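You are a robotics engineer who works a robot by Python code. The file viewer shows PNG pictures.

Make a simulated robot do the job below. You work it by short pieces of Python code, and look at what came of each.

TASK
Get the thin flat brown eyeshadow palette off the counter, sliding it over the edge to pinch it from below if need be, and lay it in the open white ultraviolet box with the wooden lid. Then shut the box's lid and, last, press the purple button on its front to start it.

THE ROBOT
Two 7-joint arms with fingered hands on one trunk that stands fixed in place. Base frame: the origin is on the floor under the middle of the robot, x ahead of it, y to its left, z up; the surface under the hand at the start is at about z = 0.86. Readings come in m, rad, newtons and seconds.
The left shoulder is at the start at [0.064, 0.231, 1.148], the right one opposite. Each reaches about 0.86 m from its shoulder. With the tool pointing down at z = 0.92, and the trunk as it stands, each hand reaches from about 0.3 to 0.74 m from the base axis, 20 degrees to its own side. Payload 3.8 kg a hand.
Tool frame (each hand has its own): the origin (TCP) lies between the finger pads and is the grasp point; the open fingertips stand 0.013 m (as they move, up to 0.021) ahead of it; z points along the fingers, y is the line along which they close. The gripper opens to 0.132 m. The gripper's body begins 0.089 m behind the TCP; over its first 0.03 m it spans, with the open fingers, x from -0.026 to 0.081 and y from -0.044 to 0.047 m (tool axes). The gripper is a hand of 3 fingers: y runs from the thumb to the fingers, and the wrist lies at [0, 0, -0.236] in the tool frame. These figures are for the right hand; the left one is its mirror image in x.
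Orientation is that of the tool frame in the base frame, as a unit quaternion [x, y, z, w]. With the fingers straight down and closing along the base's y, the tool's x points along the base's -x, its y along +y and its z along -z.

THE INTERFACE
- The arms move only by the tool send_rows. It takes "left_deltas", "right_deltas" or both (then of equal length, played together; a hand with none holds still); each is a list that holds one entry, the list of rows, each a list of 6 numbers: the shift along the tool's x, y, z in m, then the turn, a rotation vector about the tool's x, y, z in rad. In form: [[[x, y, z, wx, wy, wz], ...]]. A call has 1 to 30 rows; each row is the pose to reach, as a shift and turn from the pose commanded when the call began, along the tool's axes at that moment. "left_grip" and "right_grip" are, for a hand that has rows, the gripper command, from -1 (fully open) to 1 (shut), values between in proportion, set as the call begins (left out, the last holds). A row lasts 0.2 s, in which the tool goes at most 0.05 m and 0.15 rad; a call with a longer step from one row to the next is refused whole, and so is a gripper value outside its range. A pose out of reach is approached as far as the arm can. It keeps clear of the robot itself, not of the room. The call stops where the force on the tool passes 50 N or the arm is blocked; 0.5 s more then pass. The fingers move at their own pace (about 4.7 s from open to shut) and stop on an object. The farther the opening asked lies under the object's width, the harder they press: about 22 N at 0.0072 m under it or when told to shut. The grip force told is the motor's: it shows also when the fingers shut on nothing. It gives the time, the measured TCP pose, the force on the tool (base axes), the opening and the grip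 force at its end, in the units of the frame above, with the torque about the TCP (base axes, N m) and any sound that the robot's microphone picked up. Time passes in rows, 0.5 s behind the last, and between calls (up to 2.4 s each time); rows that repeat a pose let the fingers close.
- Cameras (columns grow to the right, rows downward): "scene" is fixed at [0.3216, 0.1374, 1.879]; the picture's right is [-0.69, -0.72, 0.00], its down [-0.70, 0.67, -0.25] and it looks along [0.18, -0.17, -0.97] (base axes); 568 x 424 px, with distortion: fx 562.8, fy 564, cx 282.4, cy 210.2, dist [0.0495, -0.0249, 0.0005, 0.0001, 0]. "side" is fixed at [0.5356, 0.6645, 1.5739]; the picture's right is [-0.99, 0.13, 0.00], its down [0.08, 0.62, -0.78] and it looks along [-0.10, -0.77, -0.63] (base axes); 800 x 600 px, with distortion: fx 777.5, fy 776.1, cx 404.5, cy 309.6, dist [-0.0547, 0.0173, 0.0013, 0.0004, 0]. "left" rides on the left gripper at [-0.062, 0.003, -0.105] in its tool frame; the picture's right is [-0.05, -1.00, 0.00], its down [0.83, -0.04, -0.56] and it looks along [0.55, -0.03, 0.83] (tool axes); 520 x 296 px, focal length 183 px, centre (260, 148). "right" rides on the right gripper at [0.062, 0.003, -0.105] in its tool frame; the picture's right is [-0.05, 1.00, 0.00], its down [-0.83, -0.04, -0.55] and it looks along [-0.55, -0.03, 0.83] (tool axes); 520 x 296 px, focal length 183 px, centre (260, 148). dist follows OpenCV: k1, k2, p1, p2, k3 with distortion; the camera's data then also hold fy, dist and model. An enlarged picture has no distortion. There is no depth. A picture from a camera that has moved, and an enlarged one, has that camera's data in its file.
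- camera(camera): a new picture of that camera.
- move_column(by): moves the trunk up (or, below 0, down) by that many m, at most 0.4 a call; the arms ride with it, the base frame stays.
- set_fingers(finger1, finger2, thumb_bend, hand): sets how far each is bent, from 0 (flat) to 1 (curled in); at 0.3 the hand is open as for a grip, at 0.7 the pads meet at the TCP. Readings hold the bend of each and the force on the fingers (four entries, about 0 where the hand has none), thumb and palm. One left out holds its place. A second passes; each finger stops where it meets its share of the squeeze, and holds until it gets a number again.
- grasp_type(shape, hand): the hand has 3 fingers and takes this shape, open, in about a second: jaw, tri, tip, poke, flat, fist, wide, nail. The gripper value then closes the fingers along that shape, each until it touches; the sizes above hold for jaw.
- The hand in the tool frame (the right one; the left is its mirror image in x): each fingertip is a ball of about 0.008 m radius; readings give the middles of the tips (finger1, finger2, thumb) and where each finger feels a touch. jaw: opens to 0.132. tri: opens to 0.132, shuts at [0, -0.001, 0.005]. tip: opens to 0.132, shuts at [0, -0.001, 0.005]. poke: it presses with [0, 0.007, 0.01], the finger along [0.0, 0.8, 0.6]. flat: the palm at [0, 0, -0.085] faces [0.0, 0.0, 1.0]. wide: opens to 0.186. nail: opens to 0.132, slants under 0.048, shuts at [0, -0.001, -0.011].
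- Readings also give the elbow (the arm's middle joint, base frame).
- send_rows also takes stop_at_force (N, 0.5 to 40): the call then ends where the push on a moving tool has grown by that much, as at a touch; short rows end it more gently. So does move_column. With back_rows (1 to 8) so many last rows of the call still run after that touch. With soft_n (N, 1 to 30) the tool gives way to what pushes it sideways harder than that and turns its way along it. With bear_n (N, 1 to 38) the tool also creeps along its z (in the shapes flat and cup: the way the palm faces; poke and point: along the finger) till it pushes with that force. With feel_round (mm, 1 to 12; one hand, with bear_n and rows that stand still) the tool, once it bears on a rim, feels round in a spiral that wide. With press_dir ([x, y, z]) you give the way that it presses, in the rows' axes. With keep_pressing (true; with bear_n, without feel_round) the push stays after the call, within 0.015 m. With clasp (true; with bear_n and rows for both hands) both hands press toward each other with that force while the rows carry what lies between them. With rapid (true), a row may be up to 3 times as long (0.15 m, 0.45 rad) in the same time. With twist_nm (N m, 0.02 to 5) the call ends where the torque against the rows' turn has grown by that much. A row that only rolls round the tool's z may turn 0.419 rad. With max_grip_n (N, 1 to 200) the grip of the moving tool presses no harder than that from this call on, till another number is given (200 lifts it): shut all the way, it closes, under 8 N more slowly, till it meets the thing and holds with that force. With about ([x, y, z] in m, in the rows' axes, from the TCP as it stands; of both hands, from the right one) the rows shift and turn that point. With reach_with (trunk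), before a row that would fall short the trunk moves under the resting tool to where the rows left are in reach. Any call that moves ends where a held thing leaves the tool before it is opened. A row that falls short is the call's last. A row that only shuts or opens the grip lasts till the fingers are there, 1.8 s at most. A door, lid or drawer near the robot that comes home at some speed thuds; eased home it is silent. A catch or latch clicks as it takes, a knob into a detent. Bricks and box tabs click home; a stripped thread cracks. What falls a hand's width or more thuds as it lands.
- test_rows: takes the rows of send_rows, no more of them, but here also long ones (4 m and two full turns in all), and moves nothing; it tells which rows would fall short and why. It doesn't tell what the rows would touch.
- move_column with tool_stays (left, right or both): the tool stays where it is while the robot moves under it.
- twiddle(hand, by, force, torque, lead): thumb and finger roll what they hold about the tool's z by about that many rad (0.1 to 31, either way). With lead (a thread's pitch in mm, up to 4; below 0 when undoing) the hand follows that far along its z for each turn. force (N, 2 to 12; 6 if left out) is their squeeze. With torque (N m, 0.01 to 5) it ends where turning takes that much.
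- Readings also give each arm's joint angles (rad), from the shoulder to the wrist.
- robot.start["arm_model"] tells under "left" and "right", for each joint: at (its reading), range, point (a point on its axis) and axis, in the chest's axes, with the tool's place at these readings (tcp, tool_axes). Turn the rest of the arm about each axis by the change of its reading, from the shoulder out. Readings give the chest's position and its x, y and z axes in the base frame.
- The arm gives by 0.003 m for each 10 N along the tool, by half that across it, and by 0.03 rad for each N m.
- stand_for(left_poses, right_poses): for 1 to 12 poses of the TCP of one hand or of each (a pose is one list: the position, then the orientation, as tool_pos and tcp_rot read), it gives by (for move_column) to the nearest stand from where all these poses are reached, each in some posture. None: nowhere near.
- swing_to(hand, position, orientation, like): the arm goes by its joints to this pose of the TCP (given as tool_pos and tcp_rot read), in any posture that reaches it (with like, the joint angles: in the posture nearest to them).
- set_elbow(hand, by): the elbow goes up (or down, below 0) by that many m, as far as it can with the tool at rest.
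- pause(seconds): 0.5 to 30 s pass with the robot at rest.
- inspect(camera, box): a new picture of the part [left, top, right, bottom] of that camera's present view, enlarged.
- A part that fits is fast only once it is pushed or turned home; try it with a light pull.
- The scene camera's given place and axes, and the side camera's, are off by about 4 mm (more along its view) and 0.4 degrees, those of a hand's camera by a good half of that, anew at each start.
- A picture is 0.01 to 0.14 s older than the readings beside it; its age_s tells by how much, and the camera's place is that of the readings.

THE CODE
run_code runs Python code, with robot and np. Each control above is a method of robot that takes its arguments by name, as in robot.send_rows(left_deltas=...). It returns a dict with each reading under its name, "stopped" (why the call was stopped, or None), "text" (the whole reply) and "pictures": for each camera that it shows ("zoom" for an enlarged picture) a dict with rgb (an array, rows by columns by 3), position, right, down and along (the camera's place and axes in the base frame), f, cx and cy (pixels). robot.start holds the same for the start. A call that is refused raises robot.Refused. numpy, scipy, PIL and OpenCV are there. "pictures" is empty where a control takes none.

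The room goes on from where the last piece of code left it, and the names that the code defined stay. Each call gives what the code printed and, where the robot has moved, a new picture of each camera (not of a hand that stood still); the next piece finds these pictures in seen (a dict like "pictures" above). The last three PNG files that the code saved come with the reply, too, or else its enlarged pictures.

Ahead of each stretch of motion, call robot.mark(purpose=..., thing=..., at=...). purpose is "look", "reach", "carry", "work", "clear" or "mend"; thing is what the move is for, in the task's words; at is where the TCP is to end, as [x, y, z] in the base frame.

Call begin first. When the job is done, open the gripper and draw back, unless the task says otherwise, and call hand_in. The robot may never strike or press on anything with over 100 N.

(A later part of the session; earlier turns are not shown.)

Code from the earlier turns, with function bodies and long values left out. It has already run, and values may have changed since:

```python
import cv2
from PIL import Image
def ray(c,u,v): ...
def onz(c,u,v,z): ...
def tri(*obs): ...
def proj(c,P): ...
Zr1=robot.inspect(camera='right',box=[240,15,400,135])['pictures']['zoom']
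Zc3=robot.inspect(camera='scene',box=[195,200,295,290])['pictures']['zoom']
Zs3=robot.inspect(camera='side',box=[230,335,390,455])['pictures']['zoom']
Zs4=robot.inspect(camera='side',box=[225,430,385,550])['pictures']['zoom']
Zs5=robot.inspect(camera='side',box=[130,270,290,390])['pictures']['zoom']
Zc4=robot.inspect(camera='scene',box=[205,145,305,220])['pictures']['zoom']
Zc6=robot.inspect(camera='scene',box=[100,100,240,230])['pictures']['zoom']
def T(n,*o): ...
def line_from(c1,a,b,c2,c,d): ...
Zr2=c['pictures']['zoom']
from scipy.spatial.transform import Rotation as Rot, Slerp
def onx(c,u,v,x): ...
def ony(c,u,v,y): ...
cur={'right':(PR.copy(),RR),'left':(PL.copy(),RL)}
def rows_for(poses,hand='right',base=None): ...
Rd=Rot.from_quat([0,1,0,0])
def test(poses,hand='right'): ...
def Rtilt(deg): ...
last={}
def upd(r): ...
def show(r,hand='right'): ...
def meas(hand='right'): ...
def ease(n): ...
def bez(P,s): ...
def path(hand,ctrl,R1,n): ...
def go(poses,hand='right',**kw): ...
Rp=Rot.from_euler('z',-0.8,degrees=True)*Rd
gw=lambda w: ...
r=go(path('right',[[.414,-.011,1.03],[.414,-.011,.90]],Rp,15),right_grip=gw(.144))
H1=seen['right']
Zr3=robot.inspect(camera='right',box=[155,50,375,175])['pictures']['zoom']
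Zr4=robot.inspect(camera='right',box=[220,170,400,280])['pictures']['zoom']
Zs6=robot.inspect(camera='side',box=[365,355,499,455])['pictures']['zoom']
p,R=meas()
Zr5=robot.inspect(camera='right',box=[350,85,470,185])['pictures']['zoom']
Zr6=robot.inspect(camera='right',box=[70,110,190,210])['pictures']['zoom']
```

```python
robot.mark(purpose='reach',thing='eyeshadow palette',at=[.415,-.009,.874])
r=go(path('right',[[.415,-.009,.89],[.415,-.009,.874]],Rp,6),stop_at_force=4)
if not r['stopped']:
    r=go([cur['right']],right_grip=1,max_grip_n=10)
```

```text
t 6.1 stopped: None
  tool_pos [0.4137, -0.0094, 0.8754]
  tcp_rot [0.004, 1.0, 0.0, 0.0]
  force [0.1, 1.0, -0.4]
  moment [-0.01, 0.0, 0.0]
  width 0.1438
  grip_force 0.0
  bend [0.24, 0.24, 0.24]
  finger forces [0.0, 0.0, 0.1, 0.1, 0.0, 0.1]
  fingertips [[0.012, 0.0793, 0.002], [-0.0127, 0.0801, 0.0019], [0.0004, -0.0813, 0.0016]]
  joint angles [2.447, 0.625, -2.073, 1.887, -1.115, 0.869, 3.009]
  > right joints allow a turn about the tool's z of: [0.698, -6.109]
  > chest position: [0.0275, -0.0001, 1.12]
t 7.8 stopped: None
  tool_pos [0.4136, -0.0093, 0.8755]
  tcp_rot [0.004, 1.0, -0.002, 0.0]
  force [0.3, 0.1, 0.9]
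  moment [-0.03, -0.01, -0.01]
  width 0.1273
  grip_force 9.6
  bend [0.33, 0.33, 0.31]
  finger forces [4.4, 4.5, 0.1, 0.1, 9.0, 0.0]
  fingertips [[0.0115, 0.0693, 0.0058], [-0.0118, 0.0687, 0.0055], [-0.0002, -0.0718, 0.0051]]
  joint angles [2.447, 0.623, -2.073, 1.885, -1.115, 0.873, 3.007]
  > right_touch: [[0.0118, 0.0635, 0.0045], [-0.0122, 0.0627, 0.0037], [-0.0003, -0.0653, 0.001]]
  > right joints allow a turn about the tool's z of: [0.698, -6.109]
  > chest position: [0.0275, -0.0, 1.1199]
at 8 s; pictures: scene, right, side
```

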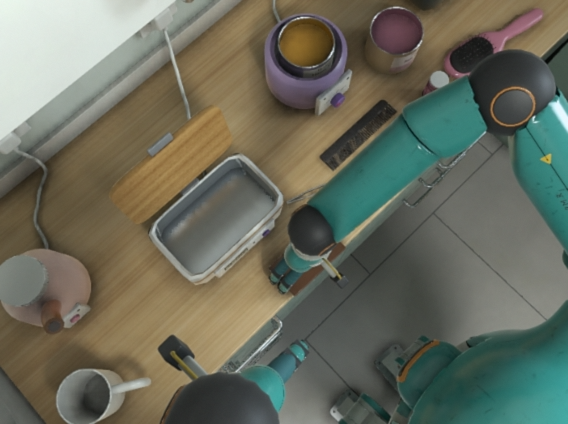

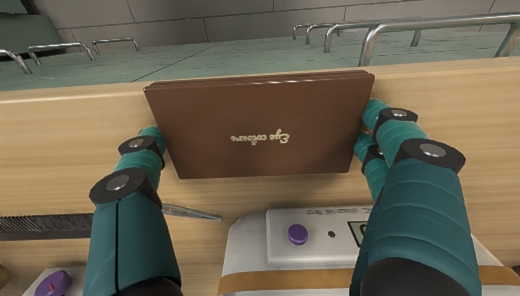

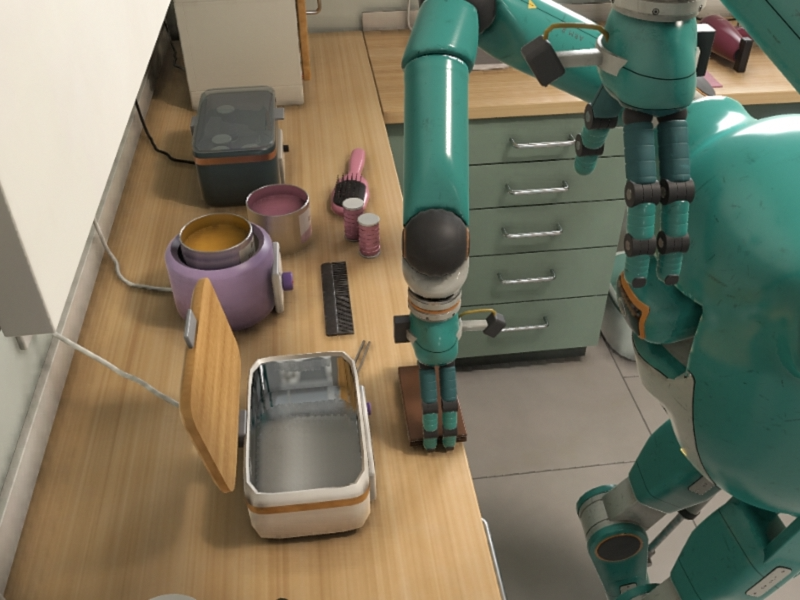

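```python
robot.mark(purpose='carry',thing='eyeshadow palette',at=[.571,.059,.885])
r=go(path('right',[[.415,-.009,.885],[.420,-.009,.897]],Rp,5))
Zs7=robot.inspect(camera='side',box=[365,345,499,455])['pictures']['zoom']
```

```text
t 9.2 stopped: None
  tool_pos [0.4193, -0.0089, 0.8969]
  tcp_rot [0.004, 1.0, -0.001, 0.0]
  force [0.2, -0.5, -0.4]
  moment [-0.01, -0.02, 0.02]
  width 0.1265
  grip_force 10.0
  bend [0.33, 0.33, 0.31]
  finger forces [4.5, 4.6, 0.0, 0.0, 8.9, 0.1]
  fingertips [[0.0115, 0.0693, 0.0058], [-0.0118, 0.0687, 0.0055], [-0.0002, -0.0718, 0.0051]]
  joint angles [2.471, 0.654, -2.046, 1.873, -1.073, 0.923, 2.969]
  > right_touch: [[0.0126, 0.0638, 0.0039], [-0.0115, 0.0626, 0.004], [0.0001, -0.0651, 0.0007]]
  > right joints allow a turn about the tool's z of: [0.698, -6.109]
  > chest position: [0.0276, -0.0, 1.1199]
at 9 s; pictures: scene, right, side, 042_zoom.png
```

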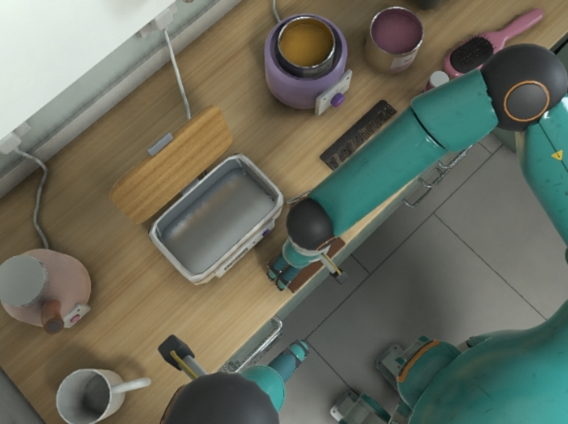

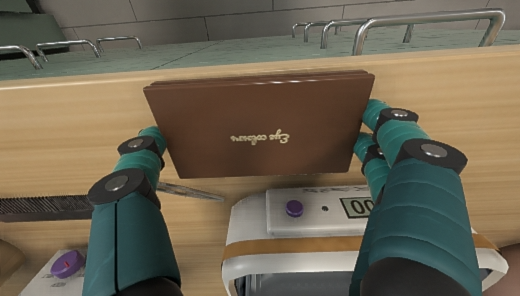

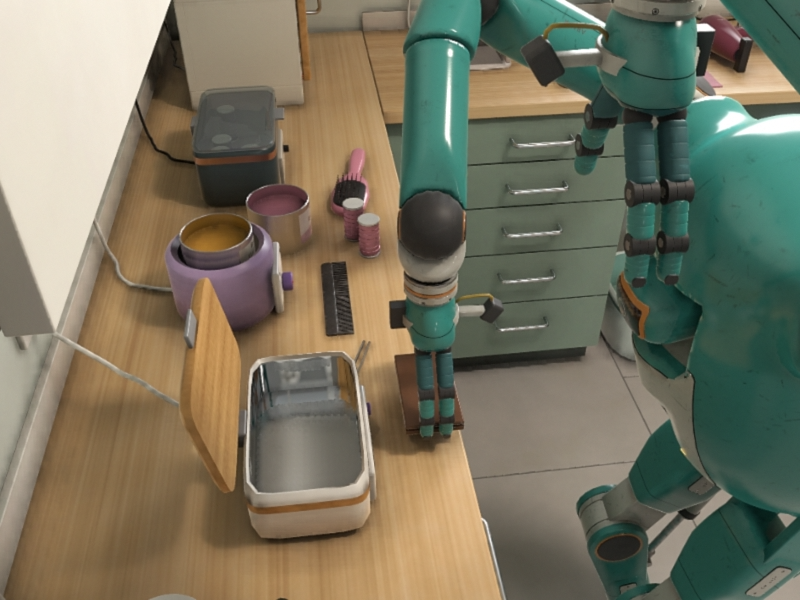

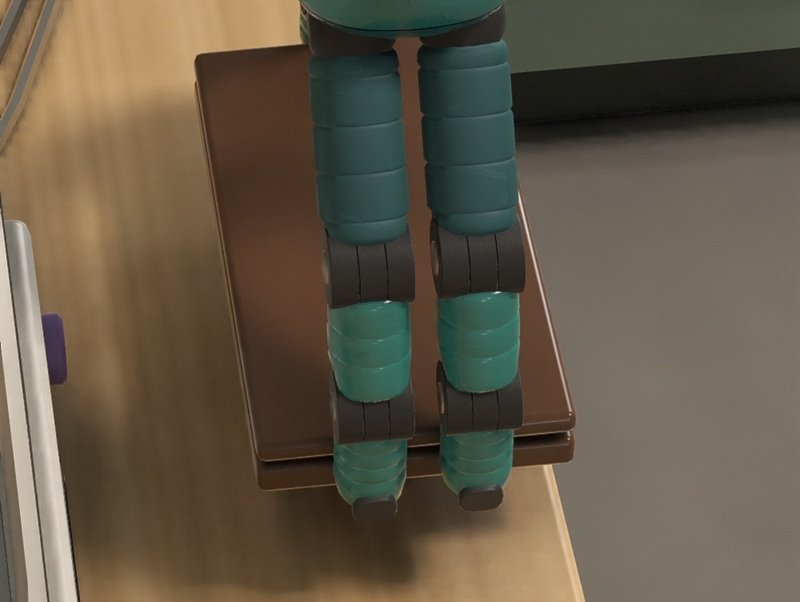

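```python
r=go(path('right',[[.42,-.009,1.03],[.571,.059,1.03],[.571,.059,.958]],Rd,16))
p,R=meas()
Hh=robot.camera(camera='right')['pictures']['right']
rim=np.array([[0.6235,-0.0455,.937],[0.6337,-0.0298,.937],[0.633,0.1419,.937],[0.623,0.1575,.937],[0.5213,0.157,.937],[0.5113,0.1409,.937],[0.5112,-0.0301,.937],[0.521,-0.0463,.937]])
def overlay(c,pts,name,s=2):
    im=cv2.resize(np.ascontiguousarray(c['rgb']),None,fx=s,fy=s,interpolation=cv2.INTER_CUBIC)
    for P in pts:
        u=proj(c,P)*s;cv2.circle(im,(int(u[0]),int(u[1])),3,(255,0,0),-1)
    Image.fromarray(im).save(name)
overlay(Hh,rim,'o1.png')
```

```text
t 12.8 stopped: None
  tool_pos [0.571, 0.058, 0.959]
  tcp_rot [0.0, 1.0, 0.001, 0.001]
  force [-0.1, -0.2, -1.1]
  moment [-0.05, 0.0, -0.01]
  width 0.1266
  grip_force 9.5
  bend [0.33, 0.33, 0.31]
  finger forces [4.8, 4.6, 0.1, 0.0, 9.4, 0.0]
  fingertips [[0.0115, 0.0693, 0.0058], [-0.0118, 0.0687, 0.0055], [0.0, -0.0732, 0.0054]]
  joint angles [2.323, 0.347, -1.901, 0.922, -0.895, 1.358, 2.47]
  > right_touch: [[0.012, 0.0625, 0.0041], [-0.0116, 0.0631, 0.004], [0.0003, -0.0644, 0.0013]]
  > right joints allow a turn about the tool's z of: [0.698, -5.585]
  > chest position: [0.0276, -0.0, 1.1199]
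at 13 s; pictures: scene, right, side, o1.png
```

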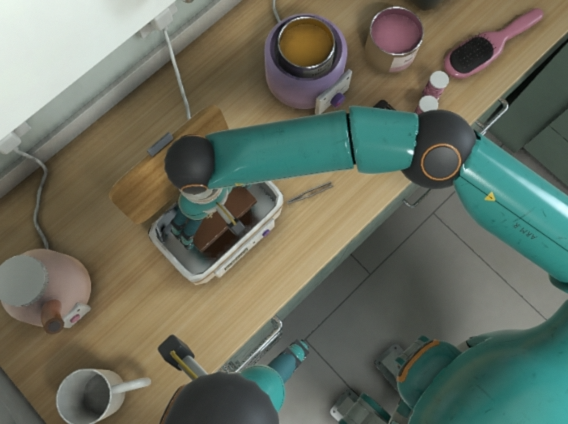

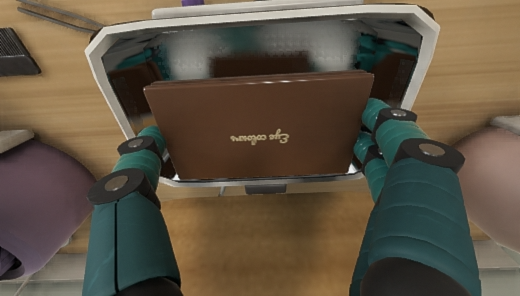

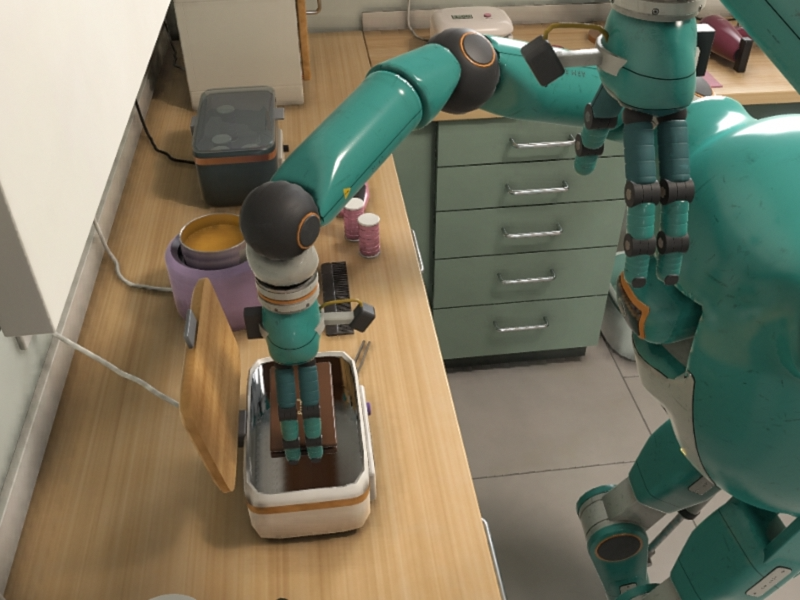

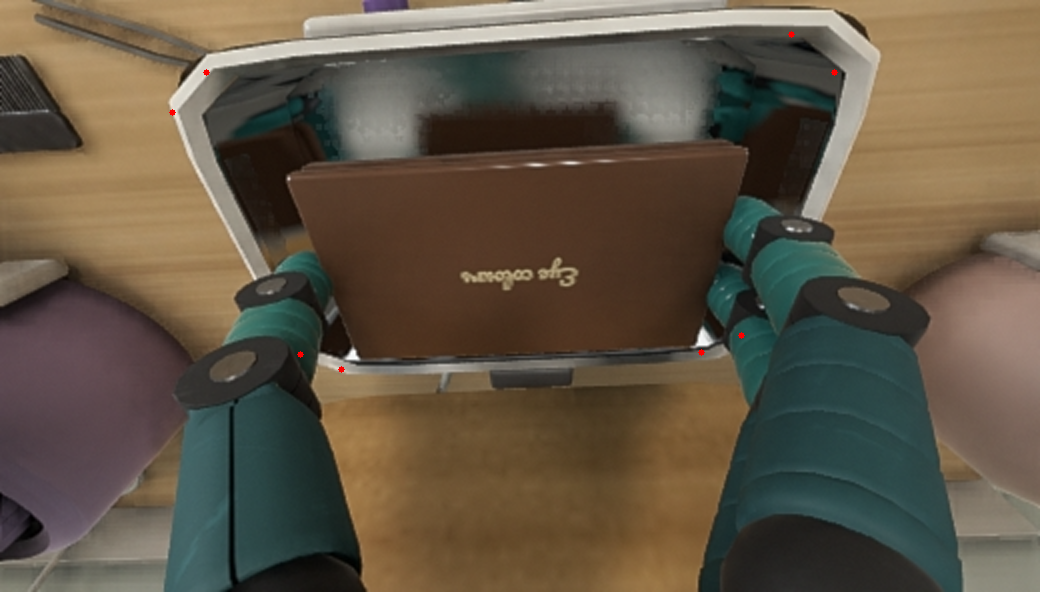

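```python
print(onz(Hh,172/2,110/2,.94),onz(Hh,878/2,56/2,.94),onz(Hh,210/2,60/2,.94),onz(Hh,830/2,12/2,.94))
Hbox=Hh
zs=[.95,.94,.93,.92,.91,.905]+list(np.arange(.902,.872,-.0025))
poses=[([.571,.0605 if i==0 else .0615,z],Rd) for i,z in enumerate(zs)]
test(poses)
r=go(poses,stop_at_force=3)
```

```text
[ 0.5201 -0.0436  0.94  ] [0.5177 0.1654 0.94  ] [ 0.5083 -0.0253  0.94  ] [0.5067 0.1476 0.94  ]
every row is in reach
right fingertips at the last pose, as now bent (base frame): [[0.559, 0.13, 0.867], [0.583, 0.13, 0.867], [0.571, -0.012, 0.868]]
t 16.4 stopped: stopped in row 11 (right hand): the force on the tool changed by as much as was asked; the commanded pose now lies on the row's line, as far along as the tool got
  tool_pos [0.5702, 0.0622, 0.8992]
  tcp_rot [-0.001, 1.0, 0.001, 0.001]
  force [0.5, -0.1, 0.7]
  moment [-0.05, 0.0, 0.02]
  width 0.1267
  grip_force 9.9
  bend [0.33, 0.33, 0.31]
  finger forces [4.5, 4.5, 0.1, 0.0, 9.1, 0.1]
  fingertips [[0.0118, 0.0677, 0.0063], [-0.012, 0.0678, 0.0059], [0.0, -0.0732, 0.0054]]
  joint angles [2.238, 0.312, -1.93, 0.937, -0.937, 1.26, 2.491]
  > right_touch: [[0.0121, 0.0619, 0.0039], [-0.0116, 0.0616, 0.0048], [0.0, -0.0661, 0.0003]]
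  > right joints allow a turn about the tool's z of: [0.524, -5.585]
  > chest position: [0.0256, 0.0012, 1.1207]
  > stopped in row 11 (right hand): the force on the tool changed by as much as was asked; the commanded pose now lies on the row's line, as far along as the tool got
at 16 s; pictures: scene, right, side
```

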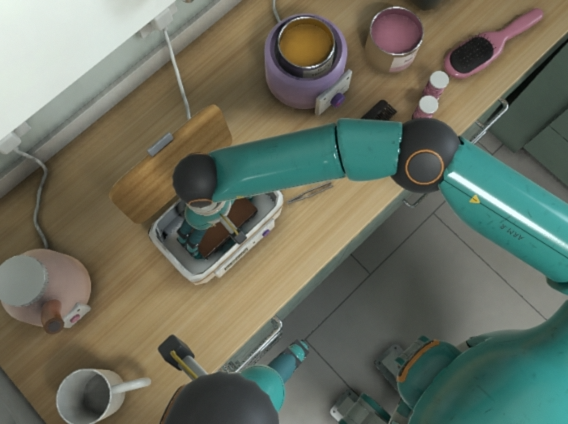

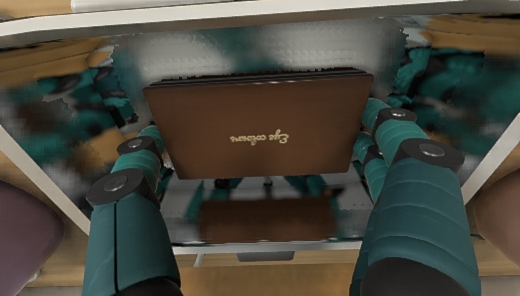

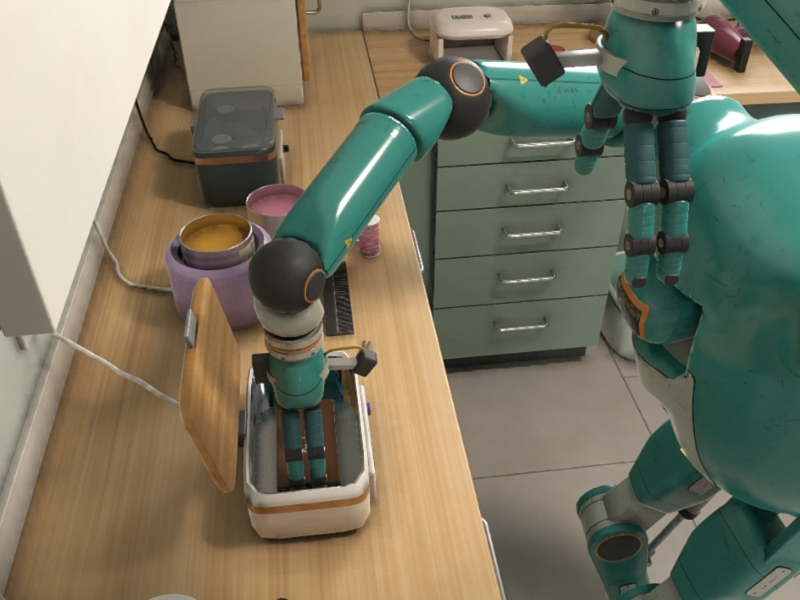

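```python
a=robot.inspect(camera='right',box=[90,40,270,160])
a=robot.inspect(camera='right',box=[270,30,450,150])
a=robot.inspect(camera='side',box=[235,390,385,510])
T('floor edge',(Zs3,585,385),(Zc4,385,300))
for z in (.87,.885): print(onz(Zs3,400,388,z),onz(Zc4,340,250,z))
```

```text
floor edge [ 0.5337 -0.0489  0.8349] [0.0146 0.0146]
[ 0.5667 -0.0125  0.87  ] [ 0.5633 -0.0484  0.87  ]
[0.566  0.0019 0.885 ] [ 0.5597 -0.0456  0.885 ]
at 16 s; pictures: 050_zoom.png, 051_zoom.png, 052_zoom.png
```

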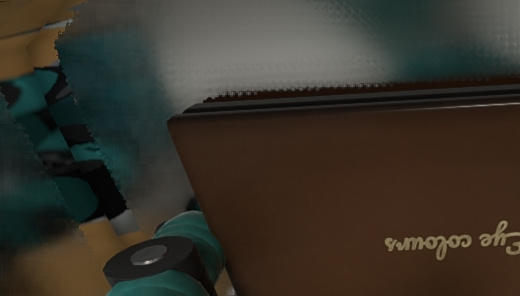

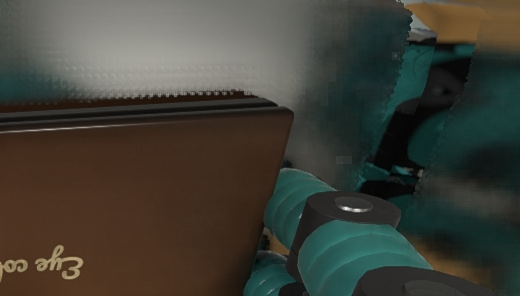

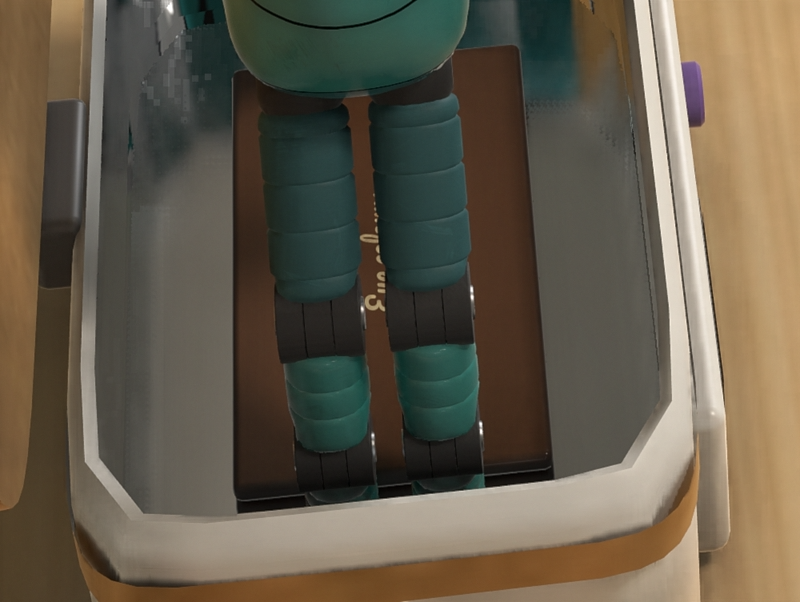

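```python
def yline(*obs):
    # line parallel to y: intersect rays in the x-z plane
    A=[];b=[]
    for c,u,v in obs:
        p,d=ray(c,u,v);n=np.array([d[2],-d[0]]);n/=np.linalg.norm(n);A.append(n);b.append(n@p[[0,2]])
    x=np.linalg.lstsq(np.array(A),np.array(b),rcond=None)[0];return x,np.array(A)@x-b
Hin=robot.camera(camera='right')['pictures']['right']
print('bottom inner edge',yline((Zc6,340,272),(Hbox,532/2,389/2),(Hin,265,261),(Zs3,46,400)))
print('bottom inner edge',yline((Zc6,340,272),(Zr2,243,168),(Zs3,46,400)))
print('top inner edge',yline((Zc6,260,160),(Zr2,290,267),(Zs5,335,330)))
print('tab top',yline((Zc6,246,135),(Zr2,290,282),(Zs5,289,266)))
print('rim back',yline((Zc6,352,285),(Hbox,532/2,365/2),(Hin,265,251),(Zs3,86,440)))
im=cv2.resize(np.ascontiguousarray(Zr2['rgb'][140:296,140:360]),None,fx=4,fy=4,interpolation=cv2.INTER_CUBIC);Image.fromarray(im).save('o1.png')
im=cv2.resize(np.ascontiguousarray(robot.inspect(camera='right',box=[190,220,330,296])['pictures']['zoom']['rgb']),None,fx=2,fy=2);Image.fromarray(im).save('o2.png')
```

```text
bottom inner edge (array([0.6437, 0.9434]), array([ 0.0019,  0.0014, -0.0014, -0.0022]))
bottom inner edge (array([0.6445, 0.9372]), array([ 0.0031, -0.0012, -0.002 ]))
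top inner edge (array([0.6653, 1.0764]), array([ 0.0011, -0.0003, -0.0008]))
tab top (array([0.6734, 1.0878]), array([ 0.0018, -0.0004, -0.0014]))
rim back (array([0.6346, 0.9397]), array([ 0.0023, -0.0007,  0.    , -0.0017]))
at 16 s; pictures: o1.png, o2.png
```

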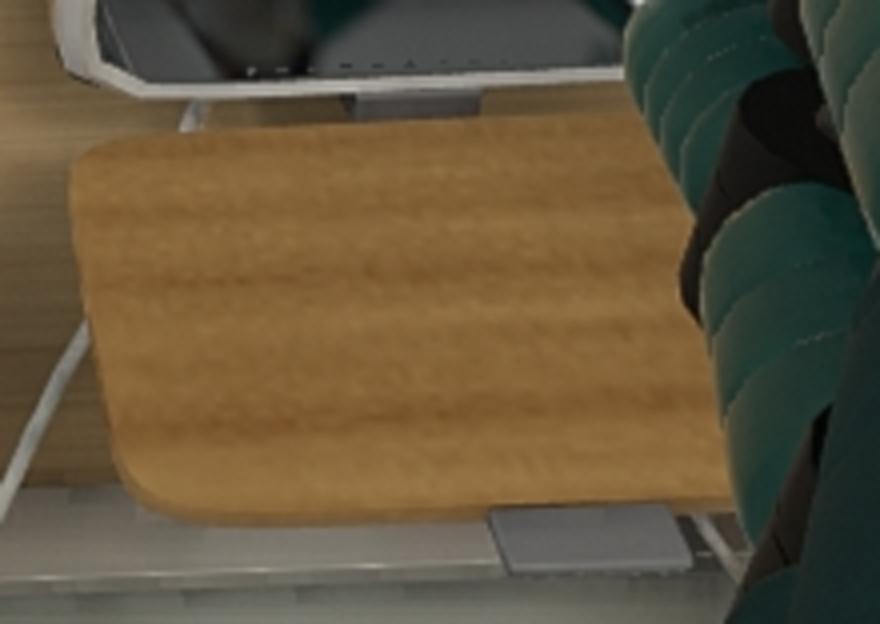

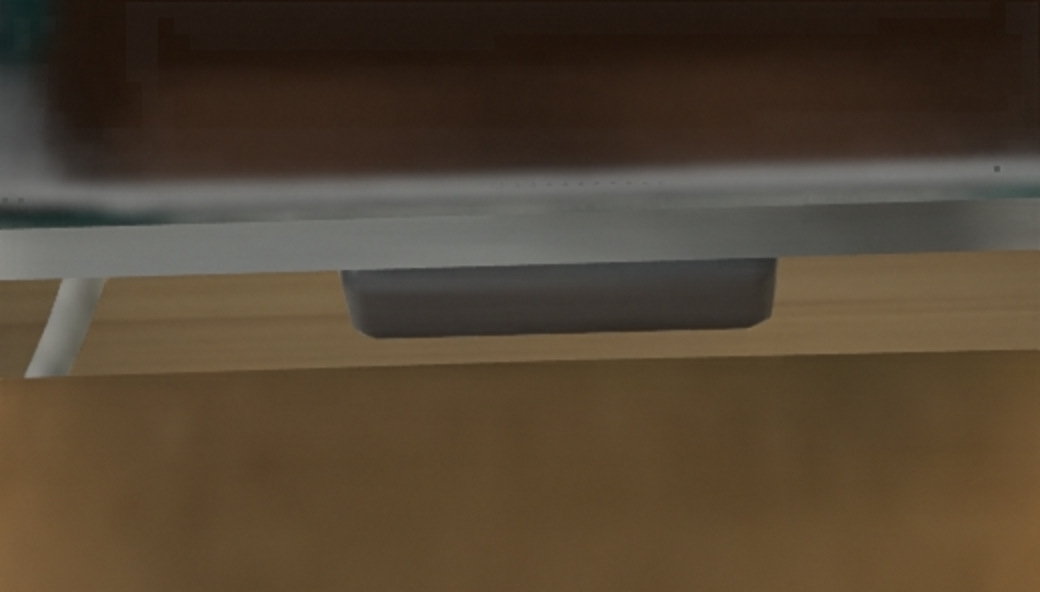

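```python
Hx,Hz,Yc=.643,.9385,.060
def lidpt(th,r,n):
    t=np.radians(th);return np.array([Hx-r*np.cos(t)+n*np.sin(t),Yc,Hz+r*np.sin(t)+n*np.cos(t)])
print(lidpt(99.5,.137,0),lidpt(99.5,.152,.0055))
PRr=path('right',[[.570,.062,1.0],[.570,.062,1.09],[.52,-.02,1.10],[.42,-.25,1.10]],Rd,17)
PLl=path('left',[[.42,.17,1.15],[.60,.06,1.14],[.668,.06,1.135],[.672,.06,1.112]],Rtilt(10),21)
PRr2=PRr+[PRr[-1]]*(29-17);PLl2=[cur['left']]*8+PLl
for (a,Ra),(b,Rb) in zip(PRr2,PLl2):
    wr=a+Ra.apply([0,0,-.236]);wl=b+Rb.apply([0,0,-.236])
    print(a,b,'wl',wl,'cab',round(float(np.hypot(max(0,.61-wl[0]),max(0,1.44-wl[2]))),3),'hands',round(float(np.linalg.norm((a-b)[:2])),3))
print(robot.test_rows(right_deltas=[rows_for(PRr2,'right')],left_deltas=[rows_for(PLl2,'left')])['text'])
arc=[(lidpt(th,.149,.006),Rtilt(10+(99.5-th)*55/99.5)) for th in np.linspace(99.5,0,8)]
PL3=PLl[4::4]+arc+[([.45,.06,.945],Rtilt(65)),([.46,.0145,.9],Rtilt(45)),([.49,.0145,.9],Rtilt(45))]
print(robot.test_rows(right_deltas=[rows_for([PRr[-1]]*len(PL3),'right')],left_deltas=[rows_for(PL3,'left')])['text'])
```

```text
[0.6656 0.06   1.0736] [0.6735 0.06   1.0875]
[0.5702 0.0622 0.9026] [0.3151 0.1977 1.2721] wl [0.3151 0.1977 1.5081] cab 0.295 hands 0.289
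[0.5702 0.0622 0.9127] [0.3151 0.1977 1.2721] wl [0.3151 0.1977 1.5081] cab 0.295 hands 0.289
[0.5701 0.062  0.9289] [0.3151 0.1977 1.2721] wl [0.3151 0.1977 1.5081] cab 0.295 hands 0.289
[0.5697 0.0614 0.9501] [0.3151 0.1977 1.2721] wl [0.3151 0.1977 1.5081] cab 0.295 hands 0.289
[0.5686 0.0595 0.9748] [0.3151 0.1977 1.2721] wl [0.3151 0.1977 1.5081] cab 0.295 hands 0.289
[0.5661 0.0552 1.0009] [0.3151 0.1977 1.2721] wl [0.3151 0.1977 1.5081] cab 0.295 hands 0.289
[0.5613 0.0466 1.0262] [0.3151 0.1977 1.2721] wl [0.3151 0.1977 1.5081] cab 0.295 hands 0.289
[0.5534 0.032  1.0489] [0.3151 0.1977 1.2721] wl [0.3151 0.1977 1.5081] cab 0.295 hands 0.29
[0.5419 0.01   1.0674] [0.3175 0.1971 1.2694] wl [0.3173 0.1969 1.5054] cab 0.293 hands 0.292
[ 0.5266 -0.0201  1.0811] [0.3246 0.195  1.2616] wl [0.3239 0.1943 1.4976] cab 0.286 hands 0.295
[ 0.5081 -0.0575  1.0903] [0.3369 0.1911 1.2495] wl [0.3352 0.1896 1.4855] cab 0.275 hands 0.302
[ 0.4877 -0.1002  1.0957] [0.3545 0.1848 1.2345] wl [0.3515 0.1822 1.4704] cab 0.259 hands 0.315
[ 0.4671 -0.1445  1.0984] [0.3774 0.1758 1.2179] wl [0.3727 0.172  1.4538] cab 0.237 hands 0.333
[ 0.4483 -0.186   1.0996] [0.4054 0.1641 1.2012] wl [0.3985 0.159  1.4371] cab 0.212 hands 0.353
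[ 0.4332 -0.2199  1.0999] [0.4374 0.15   1.1857] wl [0.4279 0.1437 1.4214] cab 0.183 hands 0.37
[ 0.4234 -0.2422  1.1   ] [0.4721 0.1343 1.172 ] wl [0.4598 0.127  1.4076] cab 0.154 hands 0.38
[ 0.42 -0.25  1.1 ] [0.5077 0.1183 1.1606] wl [0.4922 0.1102 1.396 ] cab 0.126 hands 0.379
[ 0.42 -0.25  1.1 ] [0.5423 0.1031 1.1515] wl [0.5235 0.0946 1.3866] cab 0.102 hands 0.374
[ 0.42 -0.25  1.1 ] [0.5742 0.0897 1.1444] wl [0.5519 0.0812 1.3792] cab 0.084 hands 0.373
[ 0.42 -0.25  1.1 ] [0.6018 0.0789 1.1388] wl [0.5762 0.0709 1.3732] cab 0.075 hands 0.376
[ 0.42 -0.25  1.1 ] [0.6245 0.071  1.1341] wl [0.5957 0.0637 1.3682] cab 0.073 hands 0.381
[ 0.42 -0.25  1.1 ] [0.6419 0.0657 1.13  ] wl [0.6103 0.0594 1.3638] cab 0.076 hands 0.386
[ 0.42 -0.25  1.1 ] [0.6544 0.0626 1.1262] wl [0.6202 0.0574 1.3597] cab 0.08 hands 0.391
[ 0.42 -0.25  1.1 ] [0.6626 0.061  1.1226] wl [0.6263 0.0571 1.3558] cab 0.084 hands 0.394
[ 0.42 -0.25  1.1 ] [0.6676 0.0603 1.1192] wl [0.6296 0.0577 1.3521] cab 0.088 hands 0.397
[ 0.42 -0.25  1.1 ] [0.6702 0.0601 1.1163] wl [0.6309 0.0585 1.349 ] cab 0.091 hands 0.398
[ 0.42 -0.25  1.1 ] [0.6715 0.06   1.114 ] wl [0.6312 0.0593 1.3465] cab 0.093 hands 0.399
[ 0.42 -0.25  1.1 ] [0.6719 0.06   1.1125] wl [0.6311 0.0598 1.345 ] cab 0.095 hands 0.399
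[ 0.42 -0.25  1.1 ] [0.672 0.06  1.112] wl [0.631  0.06   1.3444] cab 0.096 hands 0.4
every row is in reach
left fingertips at the last pose, as now bent (base frame): [[0.746, 0.047, 1.12], [0.746, 0.071, 1.12], [0.599, 0.059, 1.095]]
right fingertips at the last pose, as now bent (base frame): [[0.409, -0.182, 1.094], [0.433, -0.182, 1.094], [0.421, -0.323, 1.095]]
every row is in reach
left fingertips at the last pose, as now bent (base frame): [[0.546, 0.001, 0.949], [0.546, 0.025, 0.949], [0.44, 0.013, 0.845]]
right fingertips at the last pose, as now bent (base frame): [[0.409, -0.182, 1.094], [0.433, -0.182, 1.094], [0.421, -0.323, 1.095]]
at 16 s; pictures: scene, side
```

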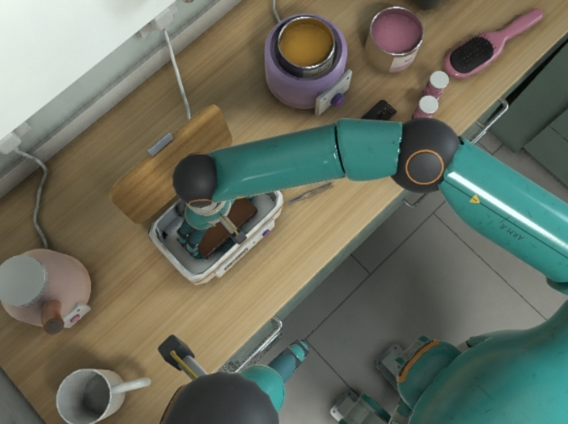

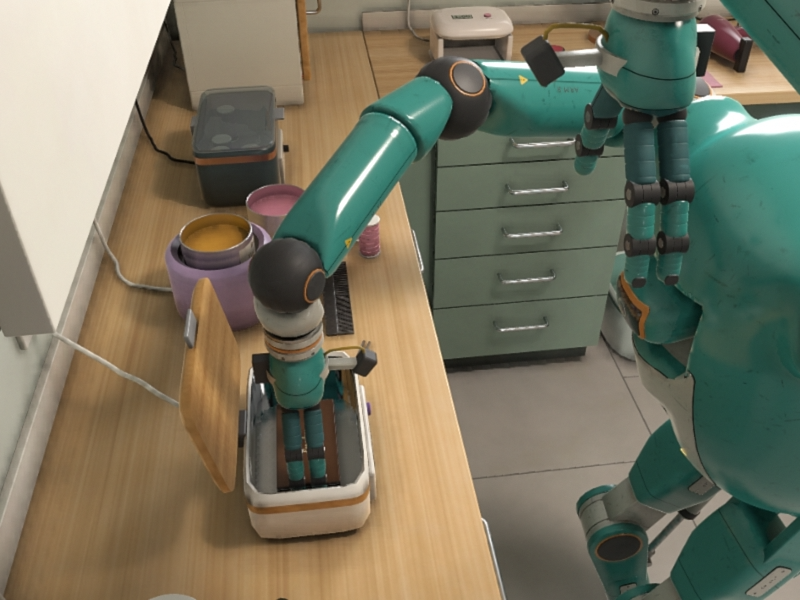

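```python
robot.mark(purpose='clear',thing='eyeshadow palette',at=[.42,-.25,1.10])
r=go([cur['right']],right_grip=gw(.142))
if r['right_width']>.137 and max(r['right_finger forces'])<2.5:
    r=go(PRr)
a=robot.inspect(camera='scene',box=[100,95,300,295])
```

```text
t 17.9 stopped: None
  tool_pos [0.5698, 0.0621, 0.899]
  tcp_rot [0.0, 1.0, 0.001, 0.001]
  force [-0.6, 0.1, 0.2]
  moment [0.0, -0.01, 0.0]
  width 0.1368
  grip_force 0.1
  bend [0.26, 0.26, 0.27]
  finger forces [0.1, 0.0, 0.0, 0.1, 0.1, 0.0]
  fingertips [[0.0121, 0.0786, 0.0025], [-0.0115, 0.0786, 0.0028], [0.0004, -0.0802, 0.0021]]
  joint angles [2.239, 0.316, -1.93, 0.942, -0.937, 1.257, 2.492]
  > right joints allow a turn about the tool's z of: [0.524, -5.585]
  > chest position: [0.0257, 0.0012, 1.1208]
at 18 s; pictures: scene, right, side, 059_zoom.png
```

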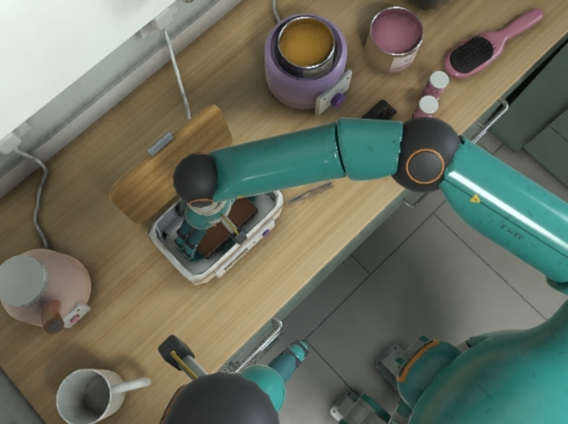

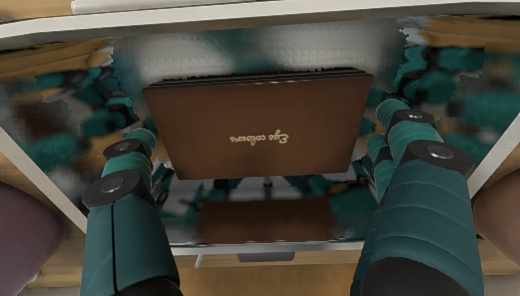

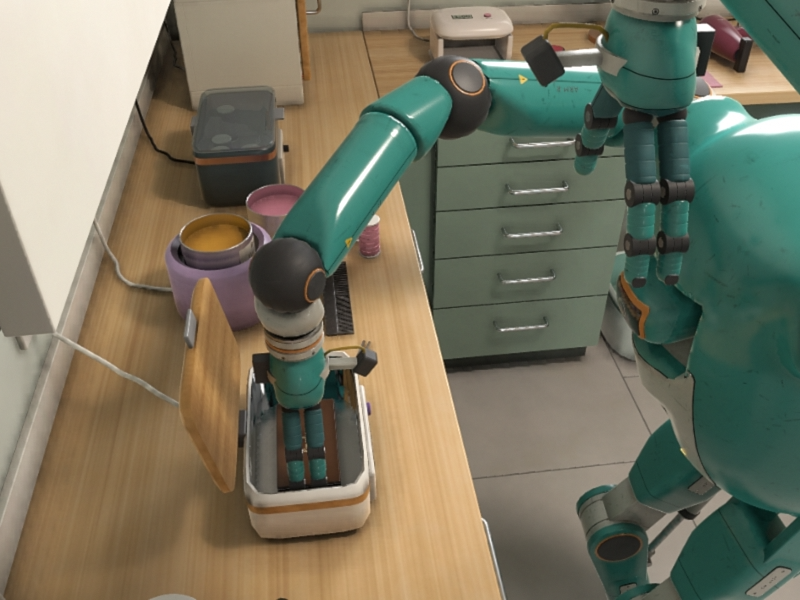

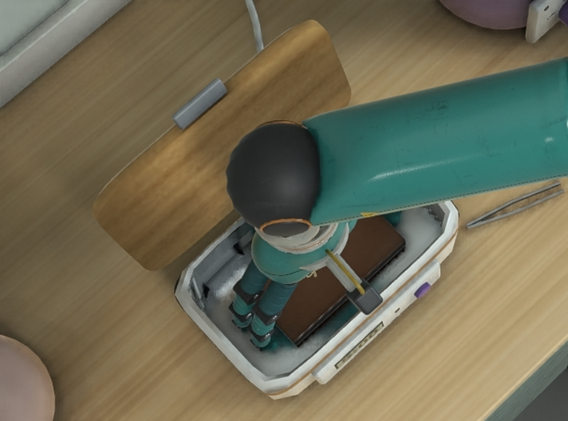

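```python
r=go(PRr)
gj=lambda w:1-2*w/0.132
if not r['stopped']:
    robot.mark(purpose='reach',thing="ultraviolet box's wooden lid",at=[.672,.06,1.087])
    r=go(PLl,'left',left_grip=gj(.036))
Zs8=robot.inspect(camera='side',box=[110,240,270,360])['pictures']['zoom']
```

```text
t 21.7 stopped: None
  tool_pos [0.4202, -0.2518, 1.0998]
  tcp_rot [0.001, 1.0, 0.0, -0.001]
  force [0.1, 1.1, -0.1]
  moment [-0.01, 0.02, -0.02]
  width 0.1367
  grip_force 0.0
  bend [0.26, 0.26, 0.27]
  finger forces [0.0, 0.0, 0.1, 0.1, 0.1, 0.0]
  fingertips [[0.0121, 0.0786, 0.0025], [-0.0115, 0.0786, 0.0028], [0.0004, -0.0802, 0.0021]]
  joint angles [2.653, 1.471, -1.887, 1.925, -1.0, 1.6, 2.461]
  > right joints allow a turn about the tool's z of: [0.524, -5.585]
  > chest position: [0.0251, 0.0007, 1.123]
t 26.1 stopped: None
  tool_pos [0.6727, 0.0586, 1.111]
  tcp_rot [0.703, 0.706, 0.061, 0.061]
  force [0.2, -1.1, 0.0]
  moment [-0.01, -0.02, 0.01]
  width 0.0356
  grip_force 0.2
  bend [0.59, 0.59, 0.59]
  finger forces [0.0, 0.0, 0.0, 0.0, 0.1, 0.0]
  fingertips [[-0.0122, 0.0256, 0.0054], [0.0109, 0.0256, 0.0046], [0.0001, -0.0267, 0.0044]]
  joint angles [2.327, 0.358, -1.52, 0.284, -1.323, 1.709, -2.707]
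  > left joints allow a turn about the tool's z of: [0.349, -5.76]
  > chest position: [0.0259, 0.0007, 1.1199]
at 26 s; pictures: scene, right, left, side, 063_zoom.png
```

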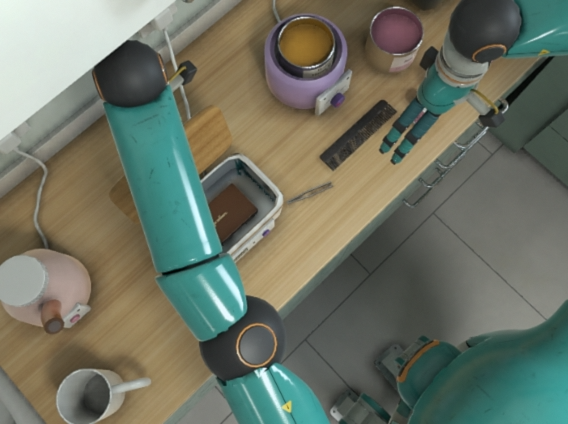

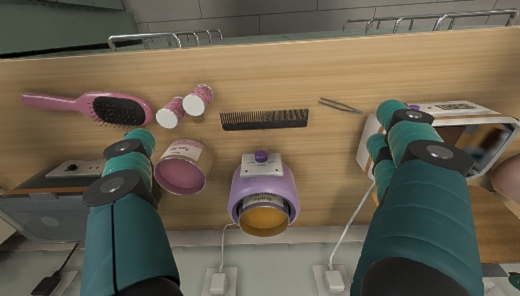

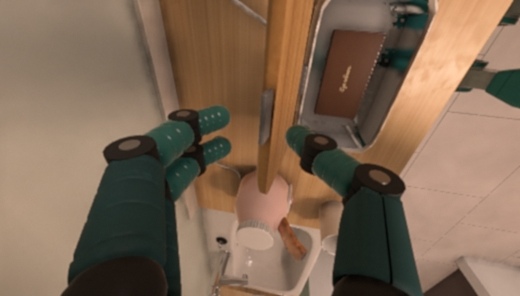

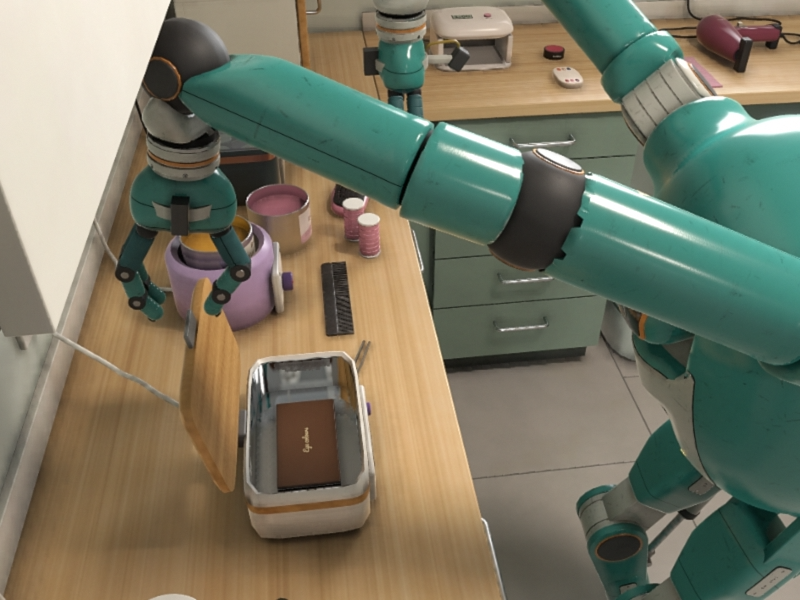

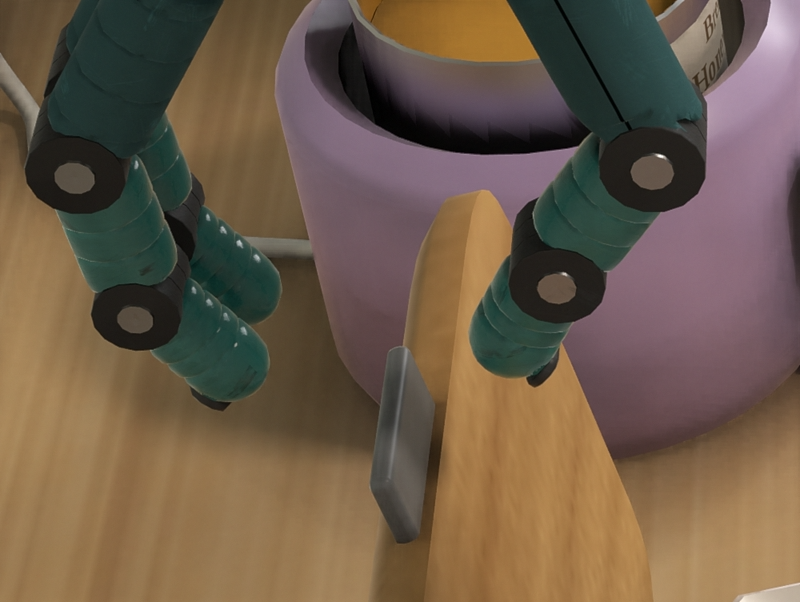

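```python
p,R=meas('left')
tips=[p+R.apply(t) for t in last['left_fingertips']]
Zl1=robot.inspect(camera='left',box=[180,70,350,175])['pictures']['zoom']
for t in tips: print(t,proj(Zs8,t),proj(Zl1,t))
for P in ([0.6749,0.0352,1.0847],[0.6745,0.0765,1.0842],[0.67,0.0767,1.0691],[0.6702,0.0348,1.0695]): print(proj(Zl1,P))
for n,uv,y in [('f j2',(75,177),.082),('f j3',(134,319),.081),('t j2',(652,171),.07),('t j3',(556,287),.069),('t tip',(514,336),.0586),('f tip',(227,361),.07)]:
    print(n,R.inv().apply(ony(Zs8,*uv,y)-p))
Zl2=robot.inspect(camera='left',box=[240,0,460,160])['pictures']['zoom']
```

```text
[0.6989 0.0465 1.1101] [236.1906 290.7374] [132.8753 123.2199]
[0.6987 0.0696 1.1109] [222.2343 361.2185] [138.9457 209.8171]
[0.6472 0.0586 1.1021] [506.6153 339.6794] [351.2182 181.4993]
[256.0753  53.7346]
[248.8325 193.3664]
[270.3494 172.3522]
[281.4455  38.8483]
f j2 [ 0.0232  0.0484 -0.0464]
f j3 [ 0.0222  0.0396 -0.0137]
t j2 [ 0.0116 -0.0529 -0.047 ]
t j3 [ 0.0106 -0.0361 -0.0175]
t tip [ 0.0001 -0.0281  0.0033]
f tip [0.0113 0.0247 0.0041]
at 26 s; pictures: 065_zoom.png, 066_zoom.png
```

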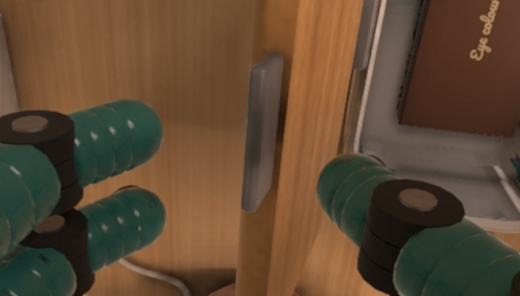

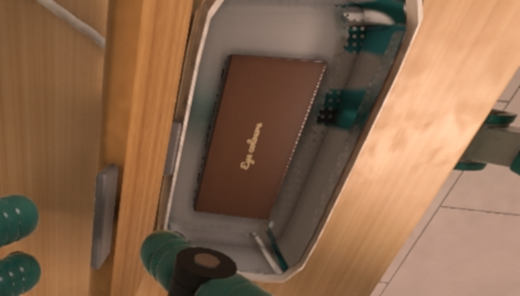

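```python
t1=T('tab R',(Zl1,257,63),(Zs8,397-5,349))
t2=T('tab L',(Zl1,249,203),(Zs8,381-5,482))
b1=T('tab base R',(Zl1,282,52),(Zs8,435-5,404))
b2=T('tab base L',(Zl1,271,183),(Zs8,418-5,539))
Yc=.0595
print('lid top inner',ony(Zs8,438-5,470,Yc),'outer',ony(Zs8,386-5,478,Yc))
print('lid bottom inner',ony(Zs3,44-4,440,Yc), 'rim back',ony(Zs3,86-4,440,Yc),'rim front',ony(Zs3,662-4,380,Yc))
print(ony(Zs3,80-4,377,Yc-.020),ony(Zs3,76-4,500,Yc+.020))
for uv,y in [((160,320),.102),((113,262),.086),((655,267),.102),((696,201),.086)]: print(ony(Zs4,uv[0]-4,uv[1],Yc+y))
print('button',ony(Zs3,703-4,369,.0140), 'panel top',ony(Zs4,740-4,210,.1252+.0038))
```

```text
tab R [0.6742 0.0372 1.0854] [0.0002 0.0002]
tab L [0.6737 0.0789 1.0856] [0.0003 0.0003]
tab base R [0.6692 0.0379 1.0709] [0.0004 0.0004]
tab base L [0.6691 0.0796 1.0707] [0.0003 0.0003]
lid top inner [0.6664 0.0595 1.0712] outer [0.6768 0.0595 1.0702]
lid bottom inner [0.6431 0.0595 0.9391] rim back [0.634  0.0595 0.9378] rim front [0.5061 0.0595 0.9397]
[0.636  0.0395 0.9373] [0.6353 0.0795 0.9405]
[0.6216 0.1615 0.9411]
[0.6314 0.1455 0.9411]
[0.5212 0.1615 0.9418]
[0.5113 0.1455 0.9417]
button [0.4939 0.014  0.8945] panel top [0.5012 0.129  0.9172]
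at 26 s; pictures: none, as the robot has not moved
```

```python
Hx,Hz,Yc=.641,.938,.0585
def lidpose(th,dn=0,dr=0):
    tilt=10+(100-th)*.58
    phi=np.radians(90-th-tilt)
    rm=.1455-.0145*abs(np.sin(phi))+.001*(100-th)/100+dr
    nm=np.interp(th,[0,50,100],[.0105,.0085,.006])+dn
    R=Rtilt(tilt)
    return lidpt(th,rm,nm)-R.apply([0,0,.005]),R
print([lidpose(t)[0] for t in (100,75,50,25,0)])
test([lidpose(t) for t in (100,75,50,25,0)]+[(lidpose(0)[0]+[-.04,0,0],Rtilt(62))],'left')
P0,R0=lidpose(100)
r=go(path('left',[P0],R0,7),'left',left_grip=gj(.013),max_grip_n=5,stop_at_force=4)
Zs8=robot.inspect(camera='side',box=[110,260,270,380])['pictures']['zoom']
Zl1=robot.inspect(camera='left',box=[180,70,350,175])['pictures']['zoom']
```

```text
[array([0.6704, 0.0585, 1.0803]), array([0.6088, 0.0585, 1.0829]), array([0.5507, 0.0585, 1.059 ]), array([0.5111, 0.0585, 1.0102]), array([0.4953, 0.0585, 0.9504])]
every row is in reach
left fingertips at the last pose, as now bent (base frame): [[0.472, 0.045, 0.971], [0.472, 0.069, 0.971], [0.447, 0.057, 0.925]]
t 28.1 stopped: None
  tool_pos [0.6706, 0.058, 1.0809]
  tcp_rot [0.703, 0.706, 0.061, 0.061]
  force [-0.2, -0.6, 0.0]
  moment [0.0, 0.02, -0.02]
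  width 0.0122
  grip_force 0.1
  bend [0.66, 0.66, 0.66]
  finger forces [0.1, 0.0, 0.1, 0.0, 0.1, 0.0]
  fingertips [[-0.0118, 0.0139, 0.0049], [0.0116, 0.0139, 0.0052], [0.0003, -0.016, 0.0047]]
  joint angles [2.274, 0.478, -1.517, 0.574, -1.325, 1.627, -2.552]
  > left joints allow a turn about the tool's z of: [0.349, -5.585]
  > chest position: [0.026, 0.0005, 1.1199]
at 28 s; pictures: scene, left, side, 069_zoom.png, 070_zoom.png
```

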